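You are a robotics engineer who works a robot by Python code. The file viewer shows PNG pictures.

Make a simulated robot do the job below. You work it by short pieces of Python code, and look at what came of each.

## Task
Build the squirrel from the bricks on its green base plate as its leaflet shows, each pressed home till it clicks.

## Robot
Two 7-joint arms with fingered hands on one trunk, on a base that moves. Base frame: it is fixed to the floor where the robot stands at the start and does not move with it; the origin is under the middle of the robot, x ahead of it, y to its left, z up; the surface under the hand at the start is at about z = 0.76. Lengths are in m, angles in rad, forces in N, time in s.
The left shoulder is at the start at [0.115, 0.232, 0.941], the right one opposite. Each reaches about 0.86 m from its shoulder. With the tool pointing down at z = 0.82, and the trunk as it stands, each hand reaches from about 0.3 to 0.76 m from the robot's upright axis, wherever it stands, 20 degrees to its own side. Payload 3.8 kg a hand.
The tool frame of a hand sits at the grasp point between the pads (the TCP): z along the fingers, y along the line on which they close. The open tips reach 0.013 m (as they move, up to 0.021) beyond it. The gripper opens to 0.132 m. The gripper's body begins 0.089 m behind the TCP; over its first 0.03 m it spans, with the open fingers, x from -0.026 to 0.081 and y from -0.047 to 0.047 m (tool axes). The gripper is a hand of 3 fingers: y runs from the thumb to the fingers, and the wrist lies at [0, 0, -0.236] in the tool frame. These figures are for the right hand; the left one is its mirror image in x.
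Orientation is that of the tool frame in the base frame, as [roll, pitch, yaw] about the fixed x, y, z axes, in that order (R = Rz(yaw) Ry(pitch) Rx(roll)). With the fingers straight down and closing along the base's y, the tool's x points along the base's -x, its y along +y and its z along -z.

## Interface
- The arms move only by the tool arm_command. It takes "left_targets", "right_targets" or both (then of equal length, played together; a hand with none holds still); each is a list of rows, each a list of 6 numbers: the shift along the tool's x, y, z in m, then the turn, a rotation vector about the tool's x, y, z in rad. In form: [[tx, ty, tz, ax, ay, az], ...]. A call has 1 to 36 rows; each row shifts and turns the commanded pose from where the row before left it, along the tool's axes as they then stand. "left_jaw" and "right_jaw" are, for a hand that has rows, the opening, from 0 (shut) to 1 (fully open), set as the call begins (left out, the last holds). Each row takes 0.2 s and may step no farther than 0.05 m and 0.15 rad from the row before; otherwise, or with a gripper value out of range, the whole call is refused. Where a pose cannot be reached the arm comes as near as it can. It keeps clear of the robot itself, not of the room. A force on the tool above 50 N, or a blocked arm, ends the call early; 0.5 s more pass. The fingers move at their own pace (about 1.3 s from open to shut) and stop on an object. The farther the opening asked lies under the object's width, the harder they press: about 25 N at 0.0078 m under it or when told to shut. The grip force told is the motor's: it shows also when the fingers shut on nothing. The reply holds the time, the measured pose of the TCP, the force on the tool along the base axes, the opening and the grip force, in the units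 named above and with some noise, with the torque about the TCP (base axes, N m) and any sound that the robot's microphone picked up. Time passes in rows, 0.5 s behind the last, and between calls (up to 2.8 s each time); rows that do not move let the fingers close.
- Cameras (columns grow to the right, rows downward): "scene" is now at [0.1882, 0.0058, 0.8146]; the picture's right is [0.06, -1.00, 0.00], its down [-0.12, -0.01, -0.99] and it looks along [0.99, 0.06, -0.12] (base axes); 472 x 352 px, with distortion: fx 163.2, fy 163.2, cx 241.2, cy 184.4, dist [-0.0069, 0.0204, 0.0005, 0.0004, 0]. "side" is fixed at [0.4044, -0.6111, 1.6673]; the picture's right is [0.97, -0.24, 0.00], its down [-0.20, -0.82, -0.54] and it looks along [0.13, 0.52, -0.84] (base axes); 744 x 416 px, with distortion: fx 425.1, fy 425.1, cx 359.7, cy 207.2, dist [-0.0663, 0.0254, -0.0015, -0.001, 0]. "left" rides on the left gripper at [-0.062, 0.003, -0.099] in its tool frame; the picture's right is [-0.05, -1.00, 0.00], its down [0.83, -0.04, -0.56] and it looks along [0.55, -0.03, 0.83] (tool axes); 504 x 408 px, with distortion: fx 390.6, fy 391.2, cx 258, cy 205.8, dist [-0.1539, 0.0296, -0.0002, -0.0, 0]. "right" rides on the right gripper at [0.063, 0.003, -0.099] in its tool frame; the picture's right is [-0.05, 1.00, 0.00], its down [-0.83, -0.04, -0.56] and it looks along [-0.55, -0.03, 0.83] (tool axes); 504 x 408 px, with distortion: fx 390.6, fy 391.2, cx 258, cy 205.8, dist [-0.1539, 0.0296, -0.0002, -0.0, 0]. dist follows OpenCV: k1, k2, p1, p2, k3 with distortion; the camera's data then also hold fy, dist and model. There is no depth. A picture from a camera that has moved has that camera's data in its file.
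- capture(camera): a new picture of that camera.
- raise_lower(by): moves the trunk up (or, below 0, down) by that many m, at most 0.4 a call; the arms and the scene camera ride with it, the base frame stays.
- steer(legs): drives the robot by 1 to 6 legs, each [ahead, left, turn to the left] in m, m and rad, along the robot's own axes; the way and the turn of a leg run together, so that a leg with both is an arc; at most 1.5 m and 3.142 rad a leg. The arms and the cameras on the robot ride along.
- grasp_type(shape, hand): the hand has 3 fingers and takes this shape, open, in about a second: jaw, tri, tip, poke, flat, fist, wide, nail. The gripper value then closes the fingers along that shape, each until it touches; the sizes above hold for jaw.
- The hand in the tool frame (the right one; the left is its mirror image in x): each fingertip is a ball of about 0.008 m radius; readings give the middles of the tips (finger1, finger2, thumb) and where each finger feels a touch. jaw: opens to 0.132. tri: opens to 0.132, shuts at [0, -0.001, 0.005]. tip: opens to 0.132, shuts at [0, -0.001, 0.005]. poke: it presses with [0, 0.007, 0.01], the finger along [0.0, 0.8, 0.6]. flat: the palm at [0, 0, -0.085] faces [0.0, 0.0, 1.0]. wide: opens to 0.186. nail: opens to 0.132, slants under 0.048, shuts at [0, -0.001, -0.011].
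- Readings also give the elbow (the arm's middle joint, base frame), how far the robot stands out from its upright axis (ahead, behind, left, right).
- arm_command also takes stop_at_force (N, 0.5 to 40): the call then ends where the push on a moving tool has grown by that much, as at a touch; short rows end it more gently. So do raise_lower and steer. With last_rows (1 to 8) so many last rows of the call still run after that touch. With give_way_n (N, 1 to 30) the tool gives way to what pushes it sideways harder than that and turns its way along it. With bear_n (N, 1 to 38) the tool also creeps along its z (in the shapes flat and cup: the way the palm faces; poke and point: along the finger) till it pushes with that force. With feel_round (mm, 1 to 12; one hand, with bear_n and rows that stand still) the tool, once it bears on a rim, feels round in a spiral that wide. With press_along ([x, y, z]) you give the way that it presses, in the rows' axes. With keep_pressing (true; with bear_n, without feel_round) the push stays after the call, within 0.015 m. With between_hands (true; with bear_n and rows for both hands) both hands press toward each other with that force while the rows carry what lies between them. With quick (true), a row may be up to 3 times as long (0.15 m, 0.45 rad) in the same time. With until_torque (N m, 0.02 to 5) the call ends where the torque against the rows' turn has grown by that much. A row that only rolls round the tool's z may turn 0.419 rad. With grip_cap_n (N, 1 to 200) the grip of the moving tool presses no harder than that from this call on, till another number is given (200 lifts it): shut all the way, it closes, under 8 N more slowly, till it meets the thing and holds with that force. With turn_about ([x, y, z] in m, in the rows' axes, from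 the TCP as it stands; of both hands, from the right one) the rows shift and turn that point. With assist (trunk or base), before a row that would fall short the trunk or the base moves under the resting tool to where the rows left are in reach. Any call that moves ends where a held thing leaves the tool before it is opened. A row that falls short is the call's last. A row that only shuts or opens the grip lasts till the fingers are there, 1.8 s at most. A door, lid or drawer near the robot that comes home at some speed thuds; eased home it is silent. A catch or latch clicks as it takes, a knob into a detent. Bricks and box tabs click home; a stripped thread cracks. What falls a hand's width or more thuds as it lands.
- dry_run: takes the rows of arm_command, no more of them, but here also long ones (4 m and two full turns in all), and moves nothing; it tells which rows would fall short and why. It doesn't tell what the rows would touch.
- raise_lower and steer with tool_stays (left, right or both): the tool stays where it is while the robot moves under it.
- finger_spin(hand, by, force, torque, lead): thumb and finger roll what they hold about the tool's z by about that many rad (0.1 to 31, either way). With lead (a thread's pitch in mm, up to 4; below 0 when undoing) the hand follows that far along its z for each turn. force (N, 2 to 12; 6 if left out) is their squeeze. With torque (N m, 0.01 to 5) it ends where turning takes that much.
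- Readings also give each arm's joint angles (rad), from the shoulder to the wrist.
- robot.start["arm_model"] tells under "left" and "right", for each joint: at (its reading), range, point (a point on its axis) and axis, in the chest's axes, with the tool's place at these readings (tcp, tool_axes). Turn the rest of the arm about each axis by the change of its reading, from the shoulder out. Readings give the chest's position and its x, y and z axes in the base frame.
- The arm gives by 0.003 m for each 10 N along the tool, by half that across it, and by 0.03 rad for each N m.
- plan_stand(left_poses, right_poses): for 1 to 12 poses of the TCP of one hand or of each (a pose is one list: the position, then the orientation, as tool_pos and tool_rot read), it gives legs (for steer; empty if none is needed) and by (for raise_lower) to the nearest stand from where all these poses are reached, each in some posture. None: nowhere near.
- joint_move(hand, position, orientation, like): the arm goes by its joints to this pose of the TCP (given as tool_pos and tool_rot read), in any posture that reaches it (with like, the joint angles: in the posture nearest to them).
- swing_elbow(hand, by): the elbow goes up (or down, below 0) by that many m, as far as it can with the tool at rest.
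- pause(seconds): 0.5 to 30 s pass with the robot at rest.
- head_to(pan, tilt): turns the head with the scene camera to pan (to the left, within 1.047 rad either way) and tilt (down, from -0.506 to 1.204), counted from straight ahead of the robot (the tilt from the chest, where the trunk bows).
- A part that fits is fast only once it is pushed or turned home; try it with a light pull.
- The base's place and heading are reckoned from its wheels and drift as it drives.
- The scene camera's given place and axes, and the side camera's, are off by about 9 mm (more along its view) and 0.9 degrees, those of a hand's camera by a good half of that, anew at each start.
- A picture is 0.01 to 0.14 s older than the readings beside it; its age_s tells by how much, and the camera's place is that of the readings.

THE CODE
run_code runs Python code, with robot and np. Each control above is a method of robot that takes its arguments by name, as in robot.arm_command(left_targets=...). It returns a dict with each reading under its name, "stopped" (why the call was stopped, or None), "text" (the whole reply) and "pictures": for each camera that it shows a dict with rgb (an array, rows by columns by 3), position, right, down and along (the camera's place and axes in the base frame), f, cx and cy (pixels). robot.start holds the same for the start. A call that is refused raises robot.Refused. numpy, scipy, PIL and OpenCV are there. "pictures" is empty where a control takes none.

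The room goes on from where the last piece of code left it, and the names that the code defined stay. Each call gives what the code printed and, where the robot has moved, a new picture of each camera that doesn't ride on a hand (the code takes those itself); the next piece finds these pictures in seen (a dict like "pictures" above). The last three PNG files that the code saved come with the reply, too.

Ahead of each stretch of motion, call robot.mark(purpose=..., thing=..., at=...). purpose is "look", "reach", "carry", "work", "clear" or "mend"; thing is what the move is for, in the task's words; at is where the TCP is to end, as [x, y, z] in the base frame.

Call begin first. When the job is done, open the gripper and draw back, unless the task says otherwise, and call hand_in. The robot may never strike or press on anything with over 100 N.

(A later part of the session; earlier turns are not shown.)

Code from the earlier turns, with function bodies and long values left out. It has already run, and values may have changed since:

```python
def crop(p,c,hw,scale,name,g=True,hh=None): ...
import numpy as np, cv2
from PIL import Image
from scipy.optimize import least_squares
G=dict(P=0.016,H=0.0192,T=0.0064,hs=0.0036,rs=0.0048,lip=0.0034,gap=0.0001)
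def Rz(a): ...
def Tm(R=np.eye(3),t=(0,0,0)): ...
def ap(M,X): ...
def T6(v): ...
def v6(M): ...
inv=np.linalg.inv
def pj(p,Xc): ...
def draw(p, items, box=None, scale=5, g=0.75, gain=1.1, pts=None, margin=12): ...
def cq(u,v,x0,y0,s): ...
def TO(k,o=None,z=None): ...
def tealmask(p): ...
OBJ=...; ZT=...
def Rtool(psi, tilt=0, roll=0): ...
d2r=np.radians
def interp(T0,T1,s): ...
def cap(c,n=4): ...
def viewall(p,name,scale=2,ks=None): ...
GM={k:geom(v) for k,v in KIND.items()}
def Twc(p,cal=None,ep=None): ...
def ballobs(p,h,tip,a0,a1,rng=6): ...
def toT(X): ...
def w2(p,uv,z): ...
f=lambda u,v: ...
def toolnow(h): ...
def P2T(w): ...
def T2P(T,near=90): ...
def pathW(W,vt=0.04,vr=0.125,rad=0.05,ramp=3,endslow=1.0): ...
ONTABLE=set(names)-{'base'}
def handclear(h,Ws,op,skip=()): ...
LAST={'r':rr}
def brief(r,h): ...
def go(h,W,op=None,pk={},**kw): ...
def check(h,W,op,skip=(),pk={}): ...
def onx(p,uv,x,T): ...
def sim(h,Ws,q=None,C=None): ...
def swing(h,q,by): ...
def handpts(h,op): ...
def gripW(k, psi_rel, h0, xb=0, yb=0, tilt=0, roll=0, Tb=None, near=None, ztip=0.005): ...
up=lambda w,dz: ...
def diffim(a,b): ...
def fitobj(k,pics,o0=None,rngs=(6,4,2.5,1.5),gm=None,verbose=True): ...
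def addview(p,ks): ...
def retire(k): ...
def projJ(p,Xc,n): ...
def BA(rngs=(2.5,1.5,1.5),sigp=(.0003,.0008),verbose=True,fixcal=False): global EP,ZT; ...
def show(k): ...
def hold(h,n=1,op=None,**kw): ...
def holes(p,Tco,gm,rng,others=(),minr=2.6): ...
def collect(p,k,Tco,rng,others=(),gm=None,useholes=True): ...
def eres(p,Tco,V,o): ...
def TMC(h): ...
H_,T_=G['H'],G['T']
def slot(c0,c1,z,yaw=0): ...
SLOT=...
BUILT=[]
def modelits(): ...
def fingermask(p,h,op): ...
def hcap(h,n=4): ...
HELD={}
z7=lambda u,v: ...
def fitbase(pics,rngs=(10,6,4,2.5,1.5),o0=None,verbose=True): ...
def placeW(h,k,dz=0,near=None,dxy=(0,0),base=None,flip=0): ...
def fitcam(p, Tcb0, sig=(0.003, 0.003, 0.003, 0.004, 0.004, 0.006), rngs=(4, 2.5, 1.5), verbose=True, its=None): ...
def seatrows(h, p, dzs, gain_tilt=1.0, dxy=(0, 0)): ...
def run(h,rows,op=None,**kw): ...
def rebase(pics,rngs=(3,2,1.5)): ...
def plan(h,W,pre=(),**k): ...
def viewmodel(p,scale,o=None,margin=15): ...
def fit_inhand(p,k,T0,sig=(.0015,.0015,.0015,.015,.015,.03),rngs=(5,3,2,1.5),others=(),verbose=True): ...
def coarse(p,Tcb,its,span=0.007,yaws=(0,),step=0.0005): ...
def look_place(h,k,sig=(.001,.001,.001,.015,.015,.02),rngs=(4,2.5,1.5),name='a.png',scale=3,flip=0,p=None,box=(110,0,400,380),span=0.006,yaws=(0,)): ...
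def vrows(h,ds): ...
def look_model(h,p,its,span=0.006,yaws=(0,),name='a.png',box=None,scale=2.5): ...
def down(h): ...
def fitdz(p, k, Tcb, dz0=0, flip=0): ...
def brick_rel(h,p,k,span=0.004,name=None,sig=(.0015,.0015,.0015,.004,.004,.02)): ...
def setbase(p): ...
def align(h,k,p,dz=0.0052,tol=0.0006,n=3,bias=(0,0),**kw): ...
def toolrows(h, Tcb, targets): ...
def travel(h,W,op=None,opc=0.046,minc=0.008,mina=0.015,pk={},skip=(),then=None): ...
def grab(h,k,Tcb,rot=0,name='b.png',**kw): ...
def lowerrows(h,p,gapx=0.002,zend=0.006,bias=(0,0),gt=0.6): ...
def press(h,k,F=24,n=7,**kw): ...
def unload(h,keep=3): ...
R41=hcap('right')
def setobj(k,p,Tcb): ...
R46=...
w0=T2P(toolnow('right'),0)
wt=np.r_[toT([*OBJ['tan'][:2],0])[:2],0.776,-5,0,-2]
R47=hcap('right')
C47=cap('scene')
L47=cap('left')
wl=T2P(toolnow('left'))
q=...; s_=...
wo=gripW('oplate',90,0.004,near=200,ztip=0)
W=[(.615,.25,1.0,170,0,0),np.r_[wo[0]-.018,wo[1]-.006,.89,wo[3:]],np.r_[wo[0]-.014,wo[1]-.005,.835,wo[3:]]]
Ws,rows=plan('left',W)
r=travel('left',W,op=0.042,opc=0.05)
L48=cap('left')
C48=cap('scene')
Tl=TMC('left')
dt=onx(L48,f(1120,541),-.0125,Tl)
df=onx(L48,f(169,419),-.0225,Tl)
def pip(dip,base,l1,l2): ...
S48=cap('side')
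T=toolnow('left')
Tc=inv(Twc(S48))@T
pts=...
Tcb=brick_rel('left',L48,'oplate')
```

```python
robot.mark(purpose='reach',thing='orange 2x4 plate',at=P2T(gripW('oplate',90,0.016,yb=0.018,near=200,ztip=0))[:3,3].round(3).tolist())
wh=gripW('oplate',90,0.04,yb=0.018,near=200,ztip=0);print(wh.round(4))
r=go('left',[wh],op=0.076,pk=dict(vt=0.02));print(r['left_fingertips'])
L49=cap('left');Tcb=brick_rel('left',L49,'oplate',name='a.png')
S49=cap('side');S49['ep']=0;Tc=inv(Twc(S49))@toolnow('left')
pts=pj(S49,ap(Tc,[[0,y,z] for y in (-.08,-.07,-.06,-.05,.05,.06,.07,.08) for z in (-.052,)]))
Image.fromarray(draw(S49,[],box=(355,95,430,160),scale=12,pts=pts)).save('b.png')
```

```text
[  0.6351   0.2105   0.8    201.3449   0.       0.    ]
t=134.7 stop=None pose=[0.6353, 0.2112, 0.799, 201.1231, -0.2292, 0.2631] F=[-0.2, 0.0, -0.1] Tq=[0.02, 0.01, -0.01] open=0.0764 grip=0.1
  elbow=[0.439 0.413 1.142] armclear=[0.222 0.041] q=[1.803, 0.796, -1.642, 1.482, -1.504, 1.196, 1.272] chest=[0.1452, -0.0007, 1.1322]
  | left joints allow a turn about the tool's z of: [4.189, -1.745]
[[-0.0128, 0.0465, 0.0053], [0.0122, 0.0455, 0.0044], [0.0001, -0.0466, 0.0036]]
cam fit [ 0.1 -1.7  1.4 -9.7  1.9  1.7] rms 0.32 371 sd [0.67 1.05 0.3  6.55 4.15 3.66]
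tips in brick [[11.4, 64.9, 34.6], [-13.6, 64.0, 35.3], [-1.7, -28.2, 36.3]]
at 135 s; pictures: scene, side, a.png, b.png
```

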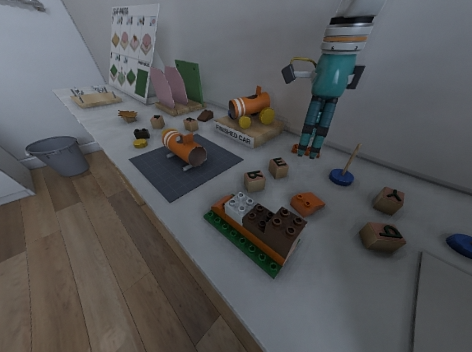

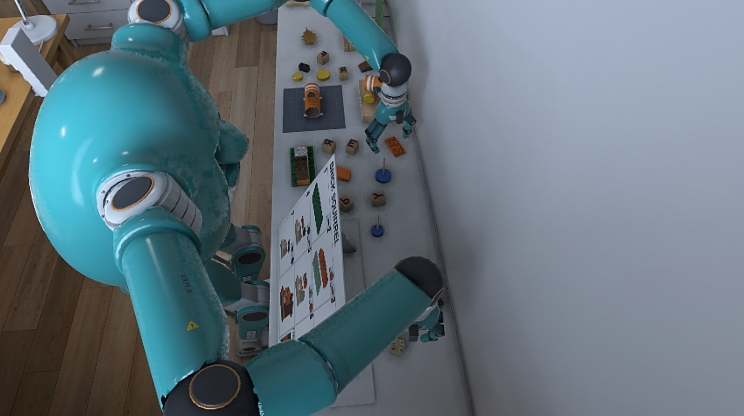

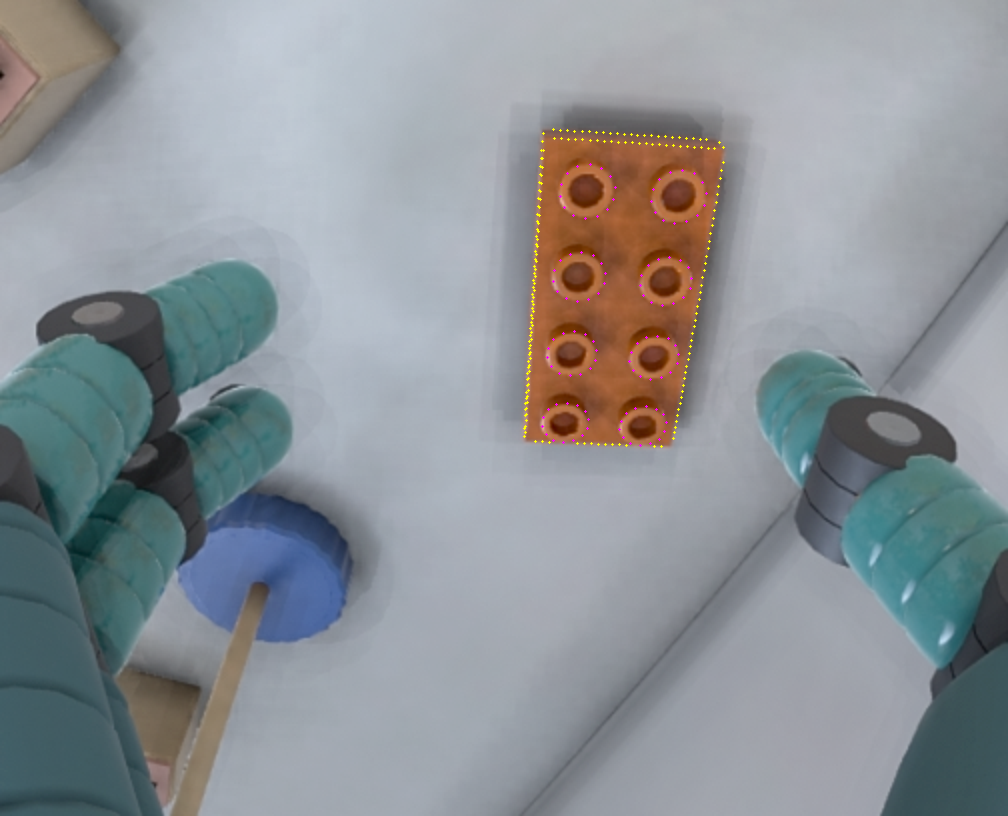

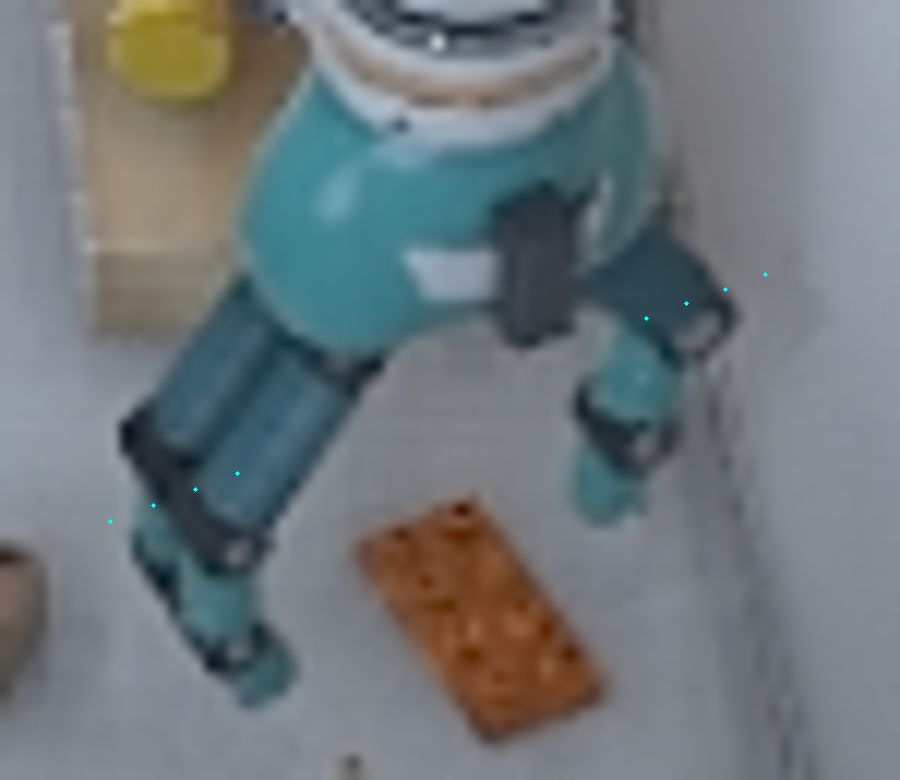

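```python
robot.mark(purpose='work',thing='orange 2x4 plate, drawn out from the wall',at=P2T(gripW('oplate',90,0.016,yb=0.04,near=200,ztip=0))[:3,3].round(3).tolist())
R_=Rtool(d2r(90),0,d2r(-1.2))
tg=[Tm(R_,(0,y,z)) for y,z in ((.0182,.034),(.0182,.025),(.0185,.0185),(.020,.0166),(.025,.0164),(.031,.0164),(.037,.0164),(.040,.0166))]
r=run('left',toolrows('left',Tcb,tg))
L50=cap('left');OBJ['oplate']=fitobj('oplate',[L50],OBJ['oplate']+np.r_[Rz(OBJ['oplate'][2])[:2,:2]@[0,.015],0],rngs=(14,10,6,4,2));Tcb=brick_rel('left',L50,'oplate',name='a.png');setobj('oplate',L50,Tcb)
```

```text
t=136.6 stop=None pose=[0.6142, 0.2046, 0.774, 201.2377, -0.3438, -1.1226] F=[0.4, 0.8, -0.8] Tq=[0.01, 0.0, 0.01] open=0.0772 grip=0.1
  elbow=[0.435 0.415 1.132] armclear=[0.211 0.058] q=[1.761, 0.799, -1.655, 1.536, -1.536, 1.161, 1.318] chest=[0.1452, -0.0007, 1.1322]
  | left joints allow a turn about the tool's z of: [4.189, -1.745]
oplate uv [0.6375 0.2118] yaw 114.34 rms 0.6 380
cam fit [ -0.2  -2.2   0.8 -15.    2.4   4.7] rms 0.4 359 sd [0.61 0.76 0.31 5.42 4.49 3.63]
tips in brick [[18.9, 70.0, 12.1], [-6.1, 70.3, 12.8], [1.1, -22.3, 11.4]]
oplate [0.6378 0.2115] 114.21
at 137 s; pictures: scene, side, a.png
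```

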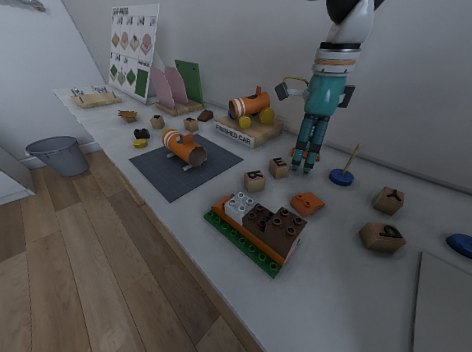

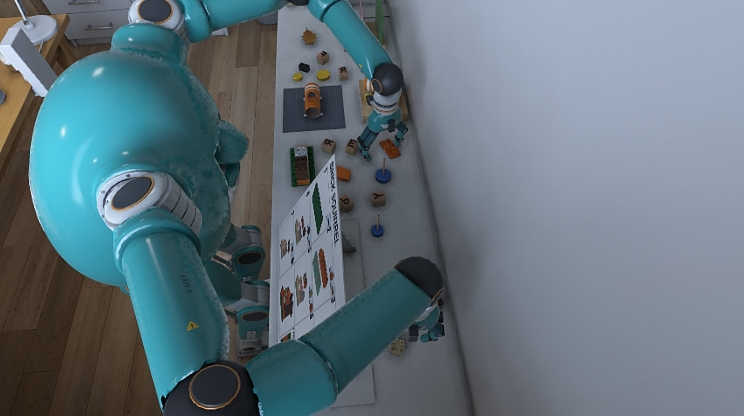

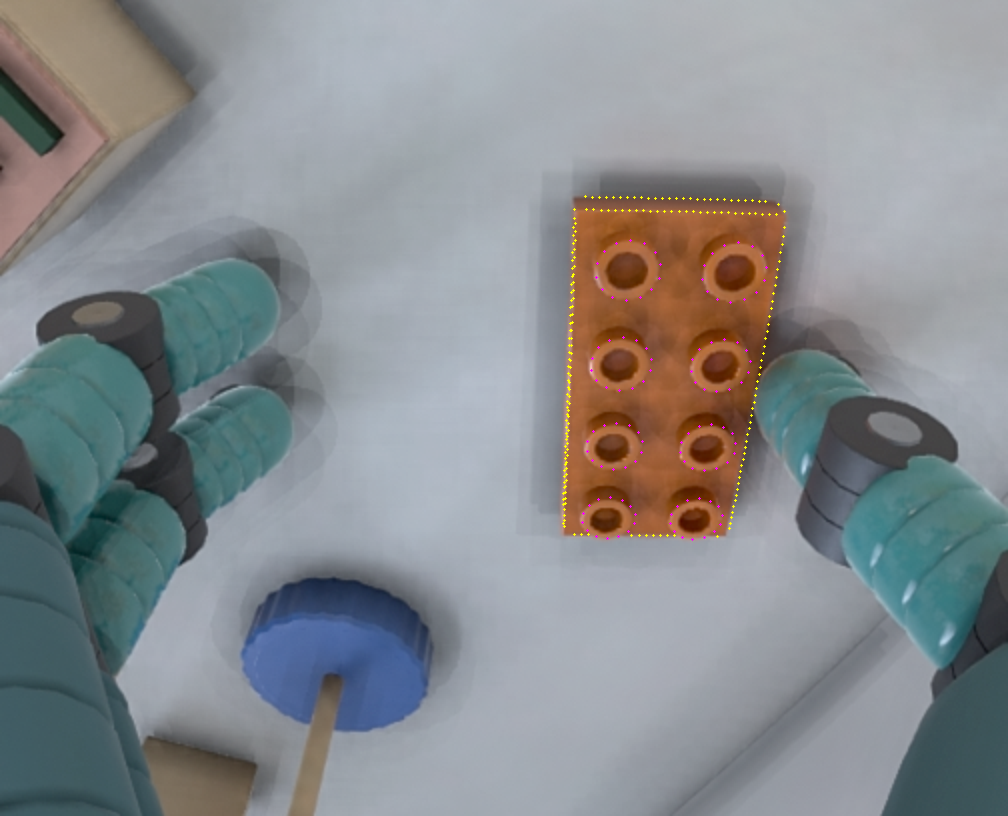

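```python
newo=OBJ['oplate'].copy();OBJ['oplate']=fitobj('oplate',[L48],o0=newo-np.r_[Rz(newo[2])[:2,:2]@[0,.015],0.05],rngs=(6,4,2));addview(L48,['oplate']);addview(L49,['oplate']);retire('oplate');OBJ['oplate']=newo;addview(L50,['oplate'])
BA((3,1.5),sigp=(.001,.0015))
Tcb=brick_rel('left',L50,'oplate',sig=(.0015,.0015,.0015,.002,.002,.02));setobj('oplate',L50,Tcb)
robot.mark(purpose='reach',thing='orange 2x4 plate',at=P2T(gripW('oplate',90,0.0,near=200,ztip=0))[:3,3].round(3).tolist())
R_=Rtool(d2r(90),0,0);A=inv(Tcb)@inv(TMC('left'));B=Tm(R_,(0,0.001,0.019))
r=run('left',toolrows('left',Tcb,[interp(A,B,s) for s in (.25,.65,1)]))
r=run('left',[[0]*6]*2+vrows('left',[-.005,-.007,-.004]),op=0.043);print(r['left_fingertips'])
L51=cap('left');Tcb=brick_rel('left',L51,'oplate',name='a.png',sig=(.0015,.0015,.0015,.002,.002,.02))
```

```text
oplate uv [0.6515 0.2174] yaw 111.42 rms 0.42 326
rms 0.279 ZT 0.76017 EP [-0.0002  0.0003 -0.0006] {'side': -0.02, 'scene': -0.17, 'left': -0.12, 'right': -0.19}
{'side': [-2.0, -0.0, 1.8, -2.1, -4.1, 2.7], 'scene': [4.3, -0.3, -3.3, 3.6, 4.1, -16.9], 'left': [1.0, -1.1, -5.4, 5.4, -7.8, -0.7], 'right': [3.5, -1.3, -13.7, 6.4, 8.2, -0.4]}
sd [0.58 0.6  0.67 1.91 1.77 1.76 0.47 0.47 0.57 1.36 1.52 1.53 0.6 ]
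dp [('r', [-0.4, -0.2, 0.5, 0.1, -0.1, -0.0]), ('l', [-0.0, 0.0, -0.7, 0.2, -0.0, -0.1]), ('l', [0.3, -0.8, 0.6, 0.4, 0.1, 0.0]), ('l', [-0.0, 0.1, -0.1, 0.3, -0.0, -0.0])]
cam fit [ 0.4 -0.5  0.3 -5.8  0.3  4.4] rms 0.41 363 sd [0.28 0.69 0.28 4.94 1.98 2.96]
tips in brick [[18.6, 70.2, 11.1], [-6.4, 70.5, 12.0], [0.9, -22.1, 10.7]]
oplate [0.6379 0.2119] 114.16
t=137.6 stop=None pose=[0.6365, 0.213, 0.7796, 204.2744, -0.4011, 0.0233] F=[0.4, 0.3, -0.9] Tq=[0.0, -0.04, -0.02] open=0.0772 grip=0.0
  elbow=[0.44  0.407 1.127] armclear=[0.226 0.039] q=[1.765, 0.778, -1.644, 1.447, -1.524, 1.171, 1.307] chest=[0.1453, -0.0008, 1.1322]
  | left joints allow a turn about the tool's z of: [4.189, -1.745]
t=140.3 stop=None pose=[0.6355, 0.2122, 0.7615, 204.2744, -0.4011, 0.0913] F=[-0.4, -0.3, 0.4] Tq=[0.01, 0.0, -0.02] open=0.041 grip=0.1
  elbow=[0.442 0.407 1.118] armclear=[0.226 0.04 ] q=[1.74, 0.759, -1.653, 1.429, -1.545, 1.148, 1.309] chest=[0.1452, -0.0008, 1.1322]
  | left joints allow a turn about the tool's z of: [4.189, -1.745]
[[-0.0126, 0.0297, -0.0107], [0.0114, 0.0287, -0.0108], [-0.0003, -0.0292, -0.0122]]
cam fit [-0.2 -0.  -1.7 -0.9  0.1 -4.3] rms 0.35 329 sd [0.24 0.28 0.2  2.19 1.93 2.53]
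tips in brick [[12.3, 30.7, 12.6], [-11.7, 29.7, 12.9], [-0.1, -28.2, 14.3]]
at 140 s; pictures: scene, side, a.png
```

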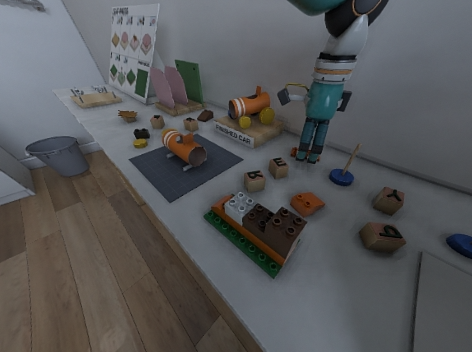

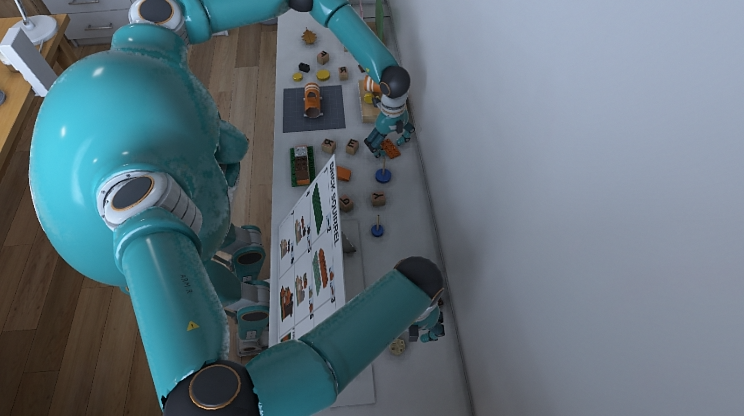

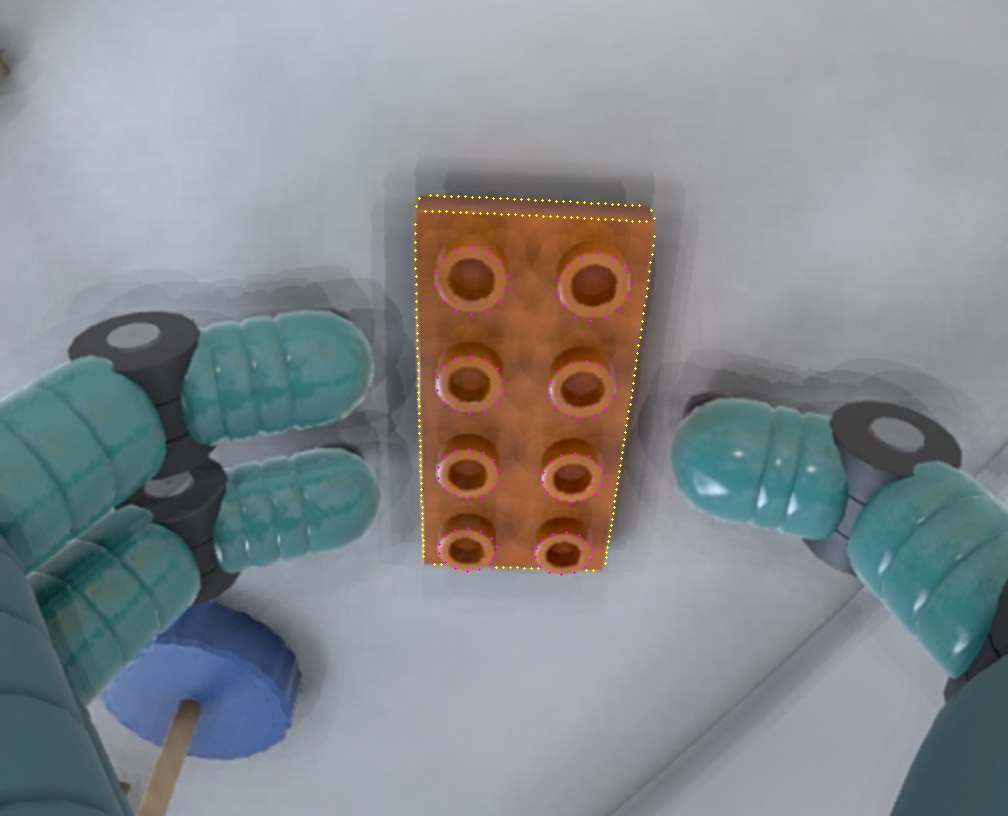

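```python
r=run('left',[[0]*6]*4,bear_n=3)
r=run('left',[[0]*6]*5,op=0.0,bear_n=3,grip_cap_n=5);print(r['left_fingertips'])
L52=cap('left');T1,d=coarse(L52,Tcb,[('x','oplate',np.eye(4))],0.004)
HELD['left']=fit_inhand(L52,'oplate',T1,sig=(.002,.002,.004,.04,.04,.05),rngs=(8,5,3,2,1.5));print('tips in brick',(ap(inv(TMC('left')@HELD['left']),r['left_fingertips'])*1000).round(1).tolist())
print('brick in world',v6(inv(TO('oplate'))@Twc(L52)@HELD['left']).round(4))
Image.fromarray(draw(L52,[(GM['oplate'],HELD['left'])],box=(100,60,430,330),scale=4)).save('a.png')
```

```text
t=141.5 stop=None pose=[0.6365, 0.2124, 0.7573, 204.2744, -0.4011, 0.0913] F=[-1.1, -0.8, 1.1] Tq=[-0.02, 0.01, -0.02] open=0.041 grip=0.0
  elbow=[0.442 0.406 1.115] armclear=[0.227 0.041] q=[1.731, 0.754, -1.655, 1.422, -1.548, 1.141, 1.307] chest=[0.1452, -0.0007, 1.1322]
  | left_mean force: [-0.23, 0.08, 0.16]
  | left_touch: [[-0.0166, 0.0247, -0.0024], -, -]
  | right_mean force: [0.06, 0.21, -0.2]
  | left joints allow a turn about the tool's z of: [4.189, -1.571]
t=143.9 stop=None pose=[0.6369, 0.2122, 0.7575, 204.2744, -0.4011, 0.0913] F=[-0.9, -0.1, 3.6] Tq=[0.02, 0.02, 0.0] open=0.0263 grip=4.7
  elbow=[0.442 0.406 1.115] armclear=[0.227 0.041] q=[1.731, 0.754, -1.655, 1.421, -1.55, 1.141, 1.307] chest=[0.145, -0.0007, 1.1322]
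  | left_mean force: [-0.25, 0.53, 3.9]
  | left_touch: [[-0.0129, 0.0133, -0.009], [0.0119, 0.0142, -0.0079], [-0.0002, -0.0171, -0.0077]]
  | right_mean force: [0.09, -0.06, -0.06]
  | left joints allow a turn about the tool's z of: [4.189, -1.571]
[[-0.0118, 0.0194, -0.0111], [0.0123, 0.0198, -0.0114], [-0.0001, -0.0248, -0.0122]]
in hand oplate shift mm [1.56 1.16 4.7 ] turn deg [-0.52 -3.    0.17] rms 0.28 186
tips in brick [[14.2, 21.6, 7.8], [-9.9, 22.1, 9.5], [2.4, -22.5, 9.3]]
brick in world [-0.0013 -0.0011  0.0009 -0.0087 -0.0513  0.0052]
at 144 s; pictures: scene, side, a.png
```

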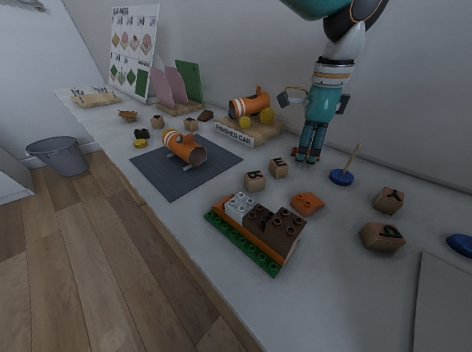

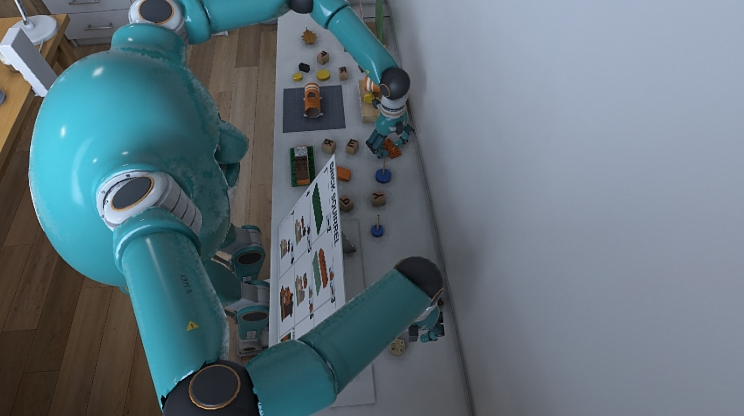

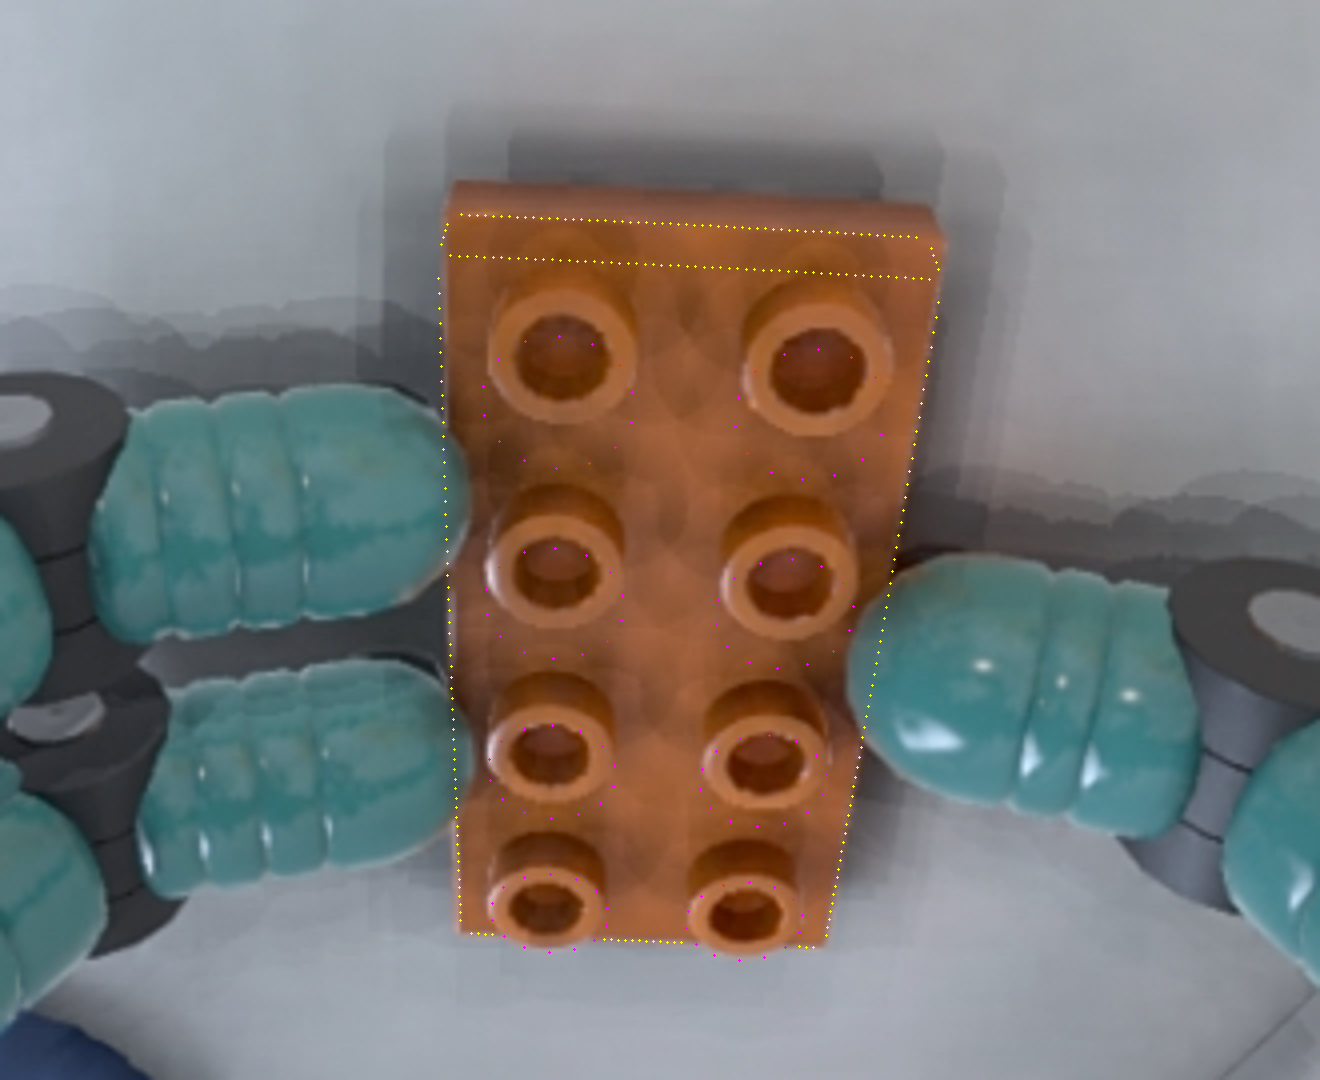

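```python
T1,d=coarse(L52,inv(Twc(L52))@TO('oplate'),[('x','oplate',np.eye(4))],0.004)
HELD['left']=fit_inhand(L52,'oplate',T1,sig=(.002,.002,.002,.01,.01,.05),rngs=(4,3,2,1.5));print('tips in brick',(ap(inv(TMC('left')@HELD['left']),r['left_fingertips'])*1000).round(1).tolist())
print('brick in world',v6(inv(TO('oplate'))@Twc(L52)@HELD['left']).round(4))
ONTABLE.discard('oplate');wp=placeW('left','oplate',near=180);print(wp.round(4))
robot.mark(purpose='carry',thing='orange 2x4 plate',at=P2T(wp)[:3,3].round(3).tolist())
r=run('left',vrows('left',[.004,.008,.008,.006]))
L53=cap('left');HELD['left']=fit_inhand(L53,'oplate',HELD['left'],sig=(.002,.002,.002,.05,.05,.05),rngs=(5,3,2,1.5));print('tips in brick',(ap(inv(TMC('left')@HELD['left']),r['left_fingertips'])*1000).round(1).tolist())
Image.fromarray(draw(L53,[(GM['oplate'],HELD['left'])],box=(100,60,430,330),scale=4)).save('a.png')
```

```text
in hand oplate shift mm [0.6  0.02 1.27] turn deg [ 0.09  0.15 -0.27] rms 0.27 301
tips in brick [[11.6, 21.7, 7.9], [-12.5, 22.0, 8.3], [0.2, -22.5, 9.2]]
brick in world [ 0.0006 -0.001   0.0013  0.0016  0.0026 -0.0047]
[  0.3937   0.1892   0.8019 182.6183  -0.2711   0.2032]
t=145.1 stop=None pose=[0.6363, 0.2131, 0.784, 204.2744, -0.4011, 0.0913] F=[0.1, -0.2, 0.0] Tq=[0.02, 0.05, -0.01] open=0.0221 grip=5.4
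  elbow=[0.437 0.412 1.13 ] armclear=[0.224 0.041] q=[1.768, 0.787, -1.635, 1.464, -1.527, 1.18, 1.316] chest=[0.1451, -0.0007, 1.1322]
  | left_touch: [[-0.0086, 0.0144, -0.0029], [0.0097, 0.0132, -0.0065], [-0.0003, -0.0168, -0.0027]]
  | left joints allow a turn about the tool's z of: [4.189, -1.745]
in hand oplate shift mm [-0.54  1.11  2.56] turn deg [-2.45 16.68 -0.72] rms 0.4 156
tips in brick [[11.3, 19.3, 10.0], [-12.6, 16.9, 2.3], [0.6, -21.0, 4.9]]
at 145 s; pictures: scene, side, a.png
```

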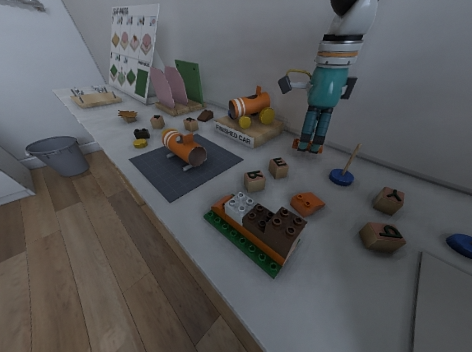

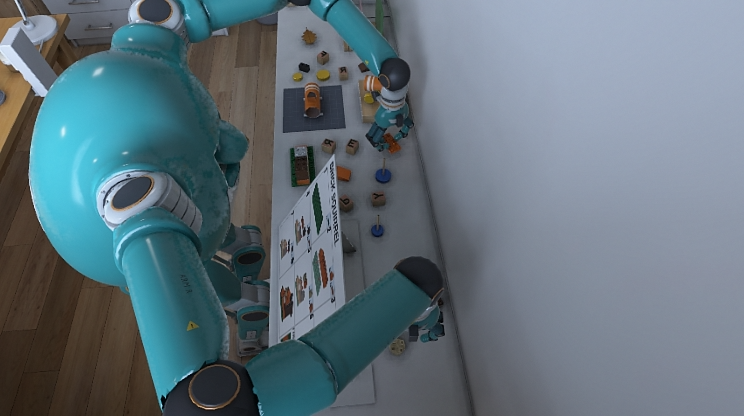

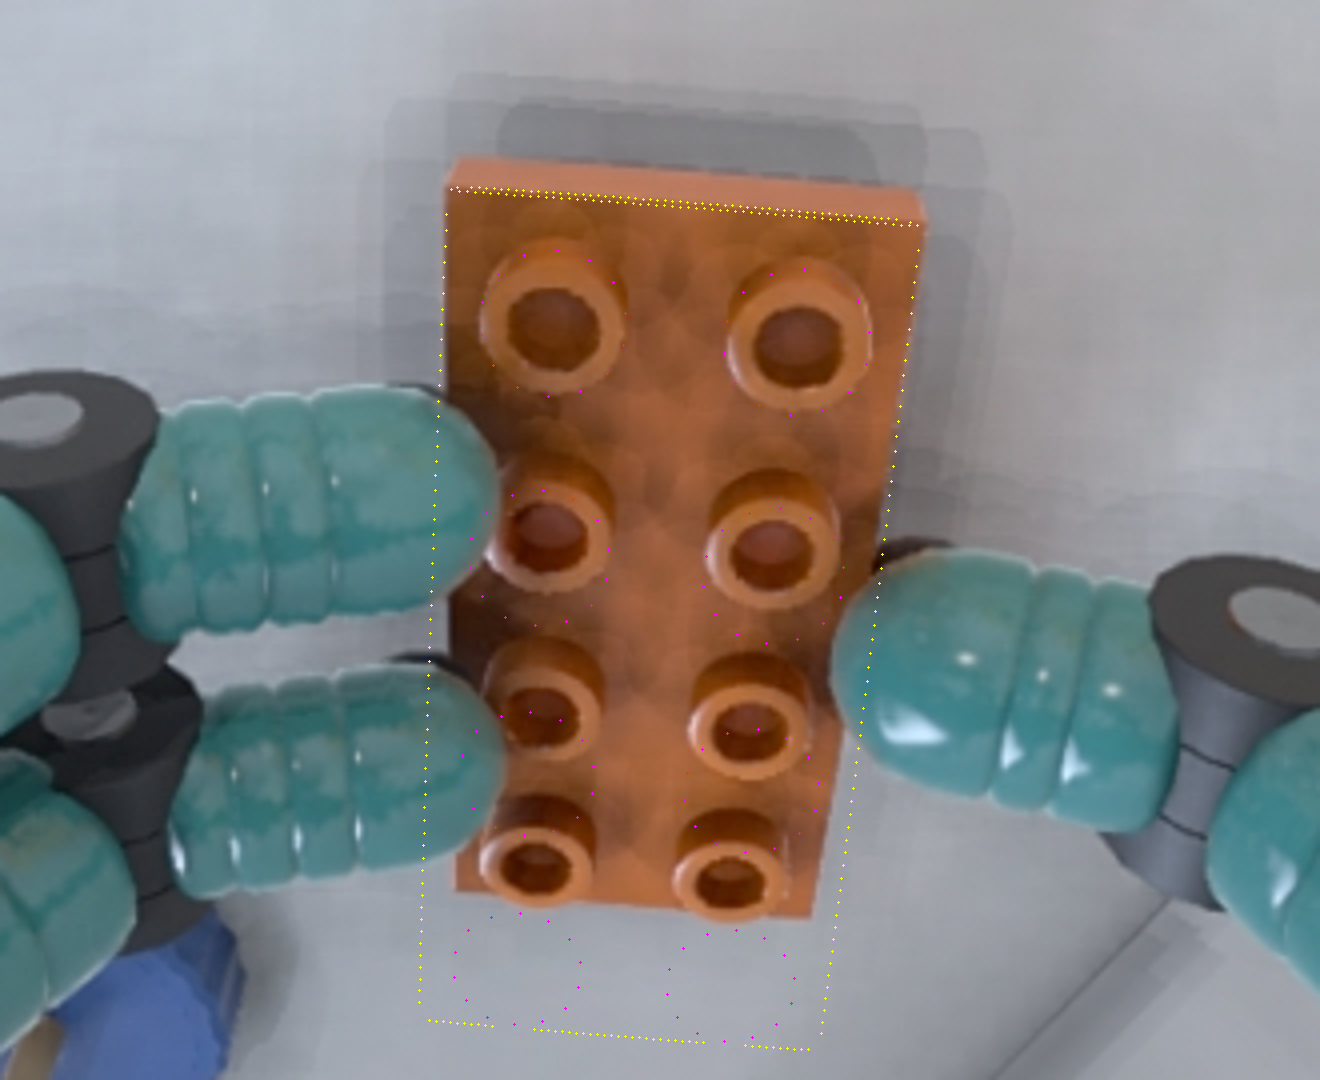

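```python
z4=lambda u,v:cq(u,v,100,60,4);zs=T_+G['hs']
P3=np.array([[x,.008,zs] for x in (.024,.008,-.008,-.024)]+[[x,-.008,zs] for x in (.024,.008,-.008,-.024)]+[[.0319,.0159,T_],[.0319,-.0159,T_],[-.0319,.0159,T_],[-.0319,-.0159,T_]])
U=np.array([z4(*q) for q in ((553,328),(551,537),(541,718),(537,868),(799,347),(773,552),(750,732),(730,882),(445,186),(926,224),(454,889),(811,917))])
T0=inv(Twc(L52))@TO('oplate')
s=least_squares(lambda x:(pj(L53,ap(T0@T6(x),P3))-U).ravel(),np.zeros(6),x_scale=[.001]*3+[.02]*3);print((s.x[:3]*1000).round(1),np.degrees(s.x[3:]).round(1),s.fun.round(1))
HELD['left']=fit_inhand(L53,'oplate',T0@T6(s.x),sig=(.001,.001,.001,.02,.02,.02),rngs=(2,1.5));print('tips in brick',(ap(inv(TMC('left')@HELD['left']),r['left_fingertips'])*1000).round(1).tolist())
print('touch in brick',(ap(inv(TMC('left')@HELD['left']),r['left_touch'])*1000).round(1).tolist())
Image.fromarray(draw(L53,[(GM['oplate'],HELD['left'])],box=(100,60,430,330),scale=3)).save('a.png')
wp=placeW('left','oplate',near=180);print(wp.round(4),handclear('left',[wp],0.05))
w0=T2P(toolnow('left'),200)
W=[up(w0,0.055)-[.01,0,0,0,0,0],np.r_[wp[:2]+[.01,0],0.85,wp[3:]],up(wp,0.022)]
Ws,rows=plan('left',W,vt=0.028,rad=0.03);print(len(rows),handclear('left',Ws,0.05),sim('left',list(Ws)+[wp])[1],robot.dry_run(left_targets=rows+[[0,0,.022,0,0,0]])['text'].split('\n')[0])
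```

```text
[ 0.1 -0.6 -3.6] [-2.6  0.6 -0.4] [ 0.5  0.6 -0.7  0.1  0.4 -0.8  0.3 -0.3 -0.4  0.3 -0.2  0.5  0.  -0.4
  0.2 -0.1  0.1 -0.   0.3 -0.6 -0.5  0.5  0.1  0.4]
in hand oplate shift mm [0.13 0.07 0.34] turn deg [-0.12 -0.14 -0.02] rms 0.24 288
tips in brick [[12.2, 19.4, 13.7], [-12.9, 17.1, 13.1], [0.4, -20.8, 11.7]]
touch in brick [[8.6, 16.1, 5.1], [-9.7, 14.6, 8.6], [0.6, -15.2, 3.4]]
[ 3.942000e-01  1.895000e-01  8.065000e-01  1.827691e+02  6.800000e-03
 -2.613900e+00] {'R': 0.027, 'oslope3': 0.056, 'E': 0.072, 'carC': 0.097}
14 {'wall': 0.024, 'E': 0.029, 'R': 0.038, 'top1': 0.041} leaf/wall [0.171 0.042] err 0.0000 elbow [0.401 0.467 1.155] margin j4 0.09 every row is in reach
at 145 s; pictures: scene, side, a.png
```

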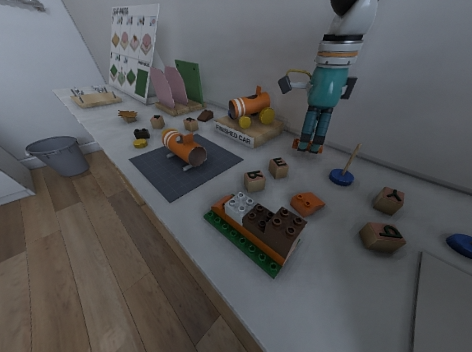

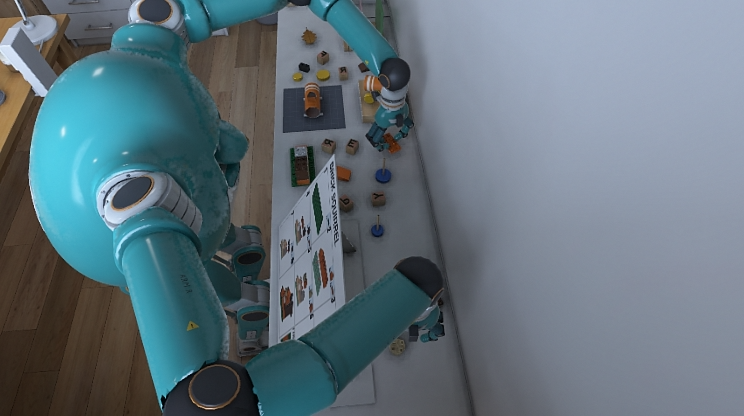

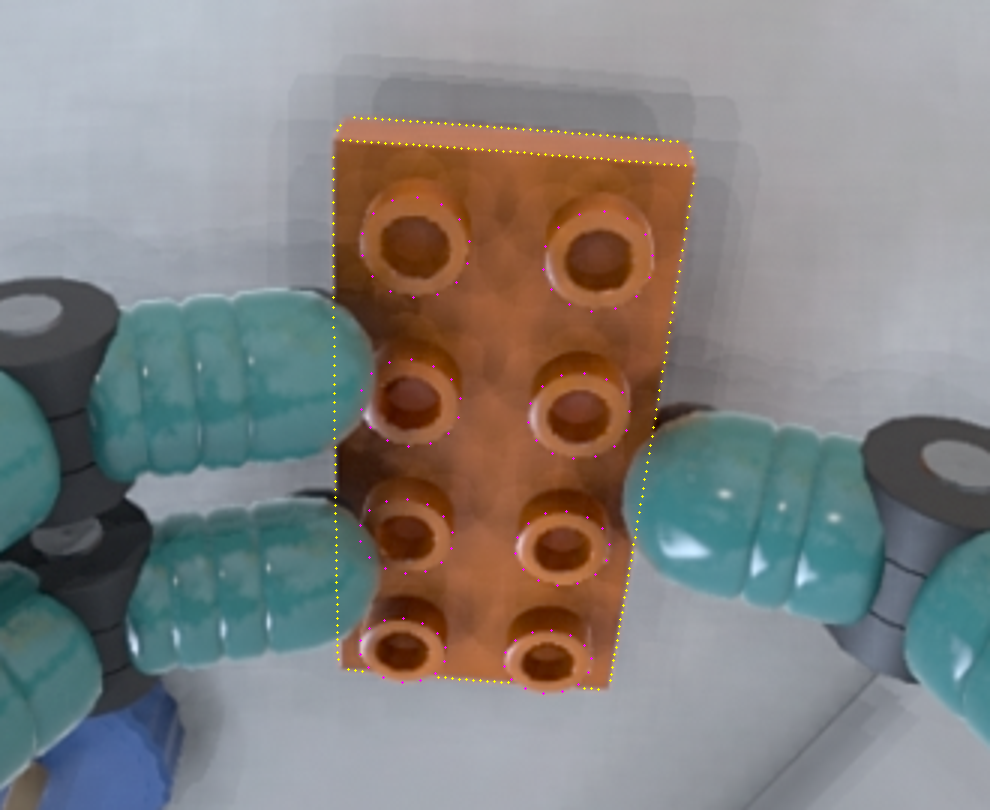

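```python
r=go('left',W,pk=dict(vt=0.028,rad=0.03));print(r['left_fingertips'])
def hcap(h,n=4):
    p=cap(h,n)
    if LAST['r'][h+'_shape']!='nail': p['mask']|=fingermask(p,h,LAST['r'][h+'_opening'])
    else:
        p['mask'][145:,:150]=True;p['mask'][190:,400:]=True
    return p
L54=hcap('left');q=dict(L54);q['mask']=tealmask(L54);T1,d=coarse(q,HELD['left'],[('x','oplate',np.eye(4))],0.003);print(d);HELD['left']=T1
L54=look_place('left','oplate',p=L54,sig=(.0015,.0015,.002,.03,.03,.03),box=(80,0,460,380))
```

```text
t=148.3 stop=None pose=[0.3932, 0.1879, 0.8293, 182.9603, -0.2865, -3.0706] F=[-0.2, 0.1, 0.1] Tq=[-0.03, 0.02, -0.01] open=0.0212 grip=5.1
  elbow=[0.395 0.467 1.167] armclear=[0.174 0.269] q=[1.819, 1.035, -1.67, 2.419, -1.73, 1.229, 1.679] chest=[0.145, -0.0007, 1.1325]
  | left_touch: [[-0.0087, 0.0148, -0.0036], [0.0105, 0.012, -0.0071], [-0.0023, -0.0167, -0.0029]]
  | left joints allow a turn about the tool's z of: [4.712, -1.222]
[[-0.0121, 0.0181, -0.0097], [0.0129, 0.016, -0.0109], [0.0001, -0.0216, -0.0113]]
[0. 0. 0.]
in hand oplate shift mm [0.16 0.16 0.28] turn deg [-0.07  0.42 -0.08] rms 0.23 284
coarse [0. 0. 0.]
cam fit [ 0.8 -0.4 -1.9 -5.9 -5.5  3.3] rms 0.34 668 sd [0.41 0.44 0.16 2.64 2.52 0.93]
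OFF SEAT mm [-2.33  2.01 22.17] deg [0.18 0.29 0.35]
at 148 s; pictures: scene, side, a.png
```

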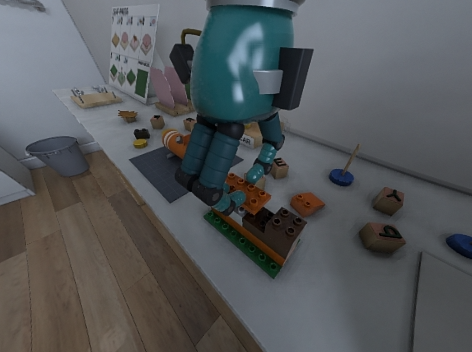

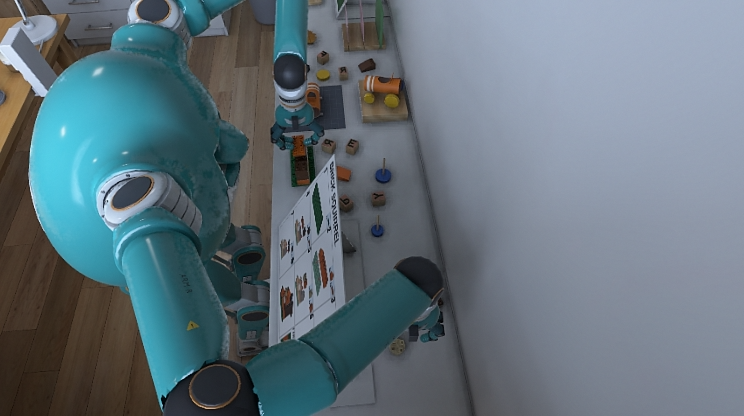

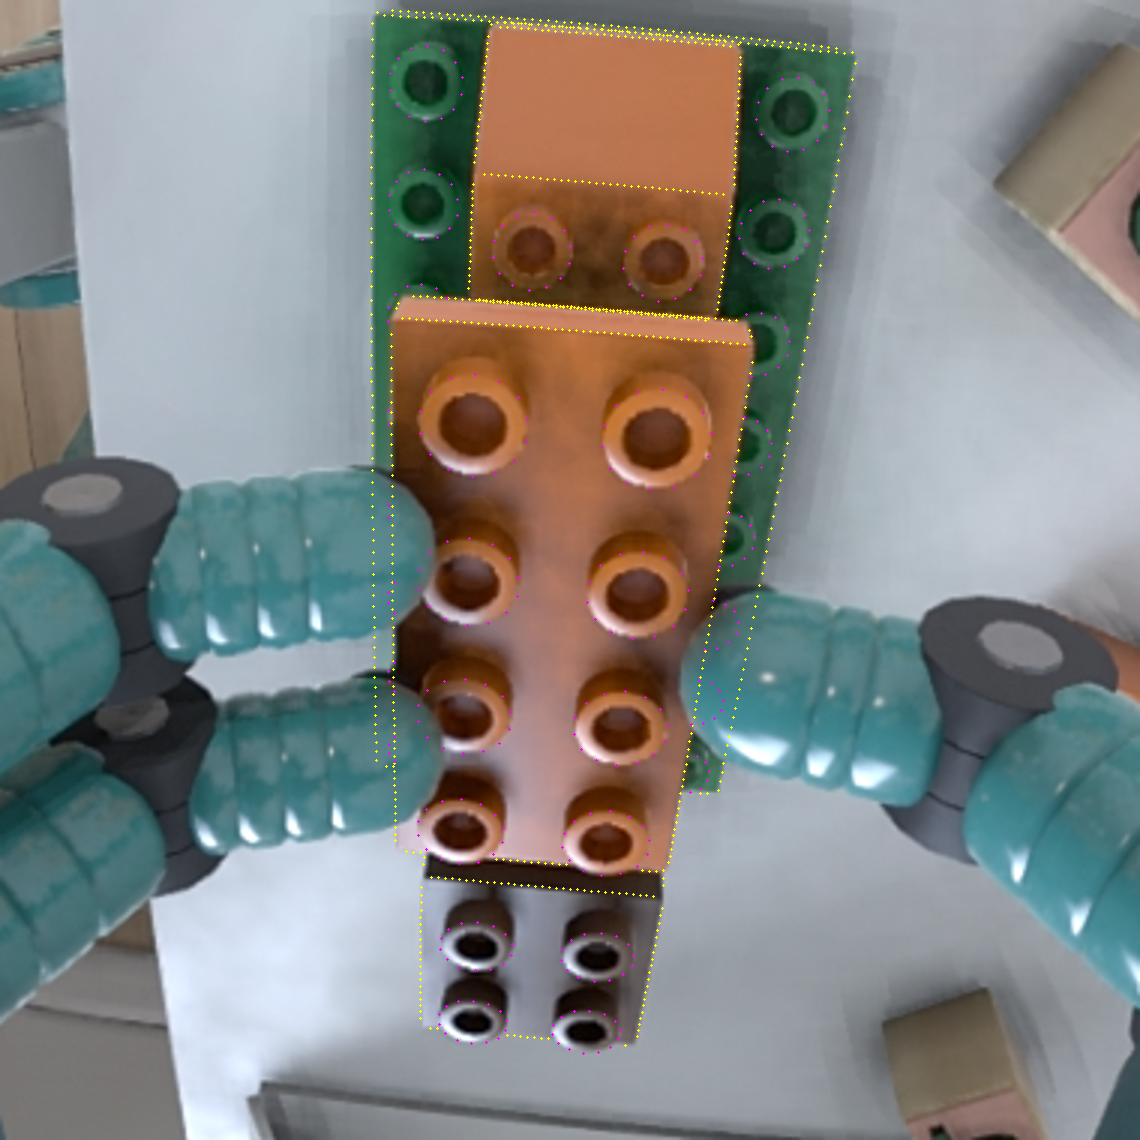

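```python
setbase(L54)
r=run('left',lowerrows('left',L54,0.0,gt=0.8))
L55=look_place('left','oplate',name=None,span=0.004)
robot.mark(purpose='work',thing='orange 2x4 plate',at=P2T(wp)[:3,3].round(3).tolist())
L55,ok=align('left','oplate',L55,dz=0.0055,tol=0.0009,n=1,name=None)
if ok:
    r=run('left',[[0]*6]*6,bear_n=9,press_along=down('left'));print(r['left_fingertips'])
    L56=hcap('left');Tcb,o=look_model('left',L56,modelits()+[('base','oplate',Tm(t=(0,0,.003))@SLOT['oplate'])],box=(80,0,460,380),scale=3,span=0.004);fitdz(L56,'oplate',Tcb,0.003)
    print('tips in plate',(ap(inv(TMC('left')@Tcb@SLOT['oplate']),r['left_fingertips'])*1000).round(1).tolist())
```

```text
base [0.3965 0.1738] 91.97
t=149.5 stop=None pose=[0.3952, 0.19, 0.8128, 182.4447, 0.2292, -2.6123] F=[-0.5, 0.0, -0.2] Tq=[0.03, 0.02, -0.03] open=0.0212 grip=4.7
  elbow=[0.401 0.467 1.157] armclear=[0.171 0.267] q=[1.784, 1.018, -1.691, 2.4, -1.785, 1.223, 1.676] chest=[0.145, -0.0007, 1.1325]
  | left_touch: [[-0.0092, 0.0156, -0.0025], [0.0095, 0.0118, -0.0061], [-0.0016, -0.0156, -0.0033]]
  | left joints allow a turn about the tool's z of: [4.712, -1.396]
in hand oplate shift mm [0.05 0.01 0.09] turn deg [-0.07 -0.15  0.09] rms 0.24 286
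coarse [0.5 0.  0. ]
cam fit [ 0.9  0.3 -0.4  0.3 -3.6 -3.3] rms 0.26 595 sd [0.33 0.46 0.11 2.72 2.23 0.77]
OFF SEAT mm [ 0.26 -0.51  6.91] deg [-0.29  0.11 -0.11]
t=150.9 stop=None pose=[0.3942, 0.191, 0.8085, 182.3301, -0.0, -2.4404] F=[0.4, -0.9, 6.9] Tq=[-0.04, 0.0, -0.02] open=0.0224 grip=4.9
  elbow=[0.399 0.467 1.154] armclear=[0.171 0.267] q=[1.772, 1.016, -1.695, 2.395, -1.803, 1.22, 1.674] chest=[0.1447, -0.0007, 1.1325]
  | left_mean force: [0.16, 0.28, 6.22]
  | left_touch: [[-0.0095, 0.0132, -0.0057], [0.012, 0.0134, -0.0054], [-0.0013, -0.0158, -0.0038]]
  | right_mean force: [-0.21, 0.1, -0.03]
  | left joints allow a turn about the tool's z of: [4.712, -1.396]
[[-0.0121, 0.0167, -0.0119], [0.0114, 0.0168, -0.0119], [0.0001, -0.0216, -0.0113]]
coarse [-0.5 -1.5  0. ]
cam fit [ 0.2 -0.8 -1.  -5.5 -3.5  0.1] rms 0.28 878 sd [0.18 0.15 0.09 1.1  1.36 0.7 ]
base [0.3977 0.1737] 91.87
oplate proud by mm 2.59 +- 0.2 tilt deg [-0.66  0.99]
tips in plate [[11.6, 17.7, 15.4], [-11.9, 17.6, 15.2], [-0.3, -20.7, 13.1]]
at 151 s; pictures: scene, side, a.png
```

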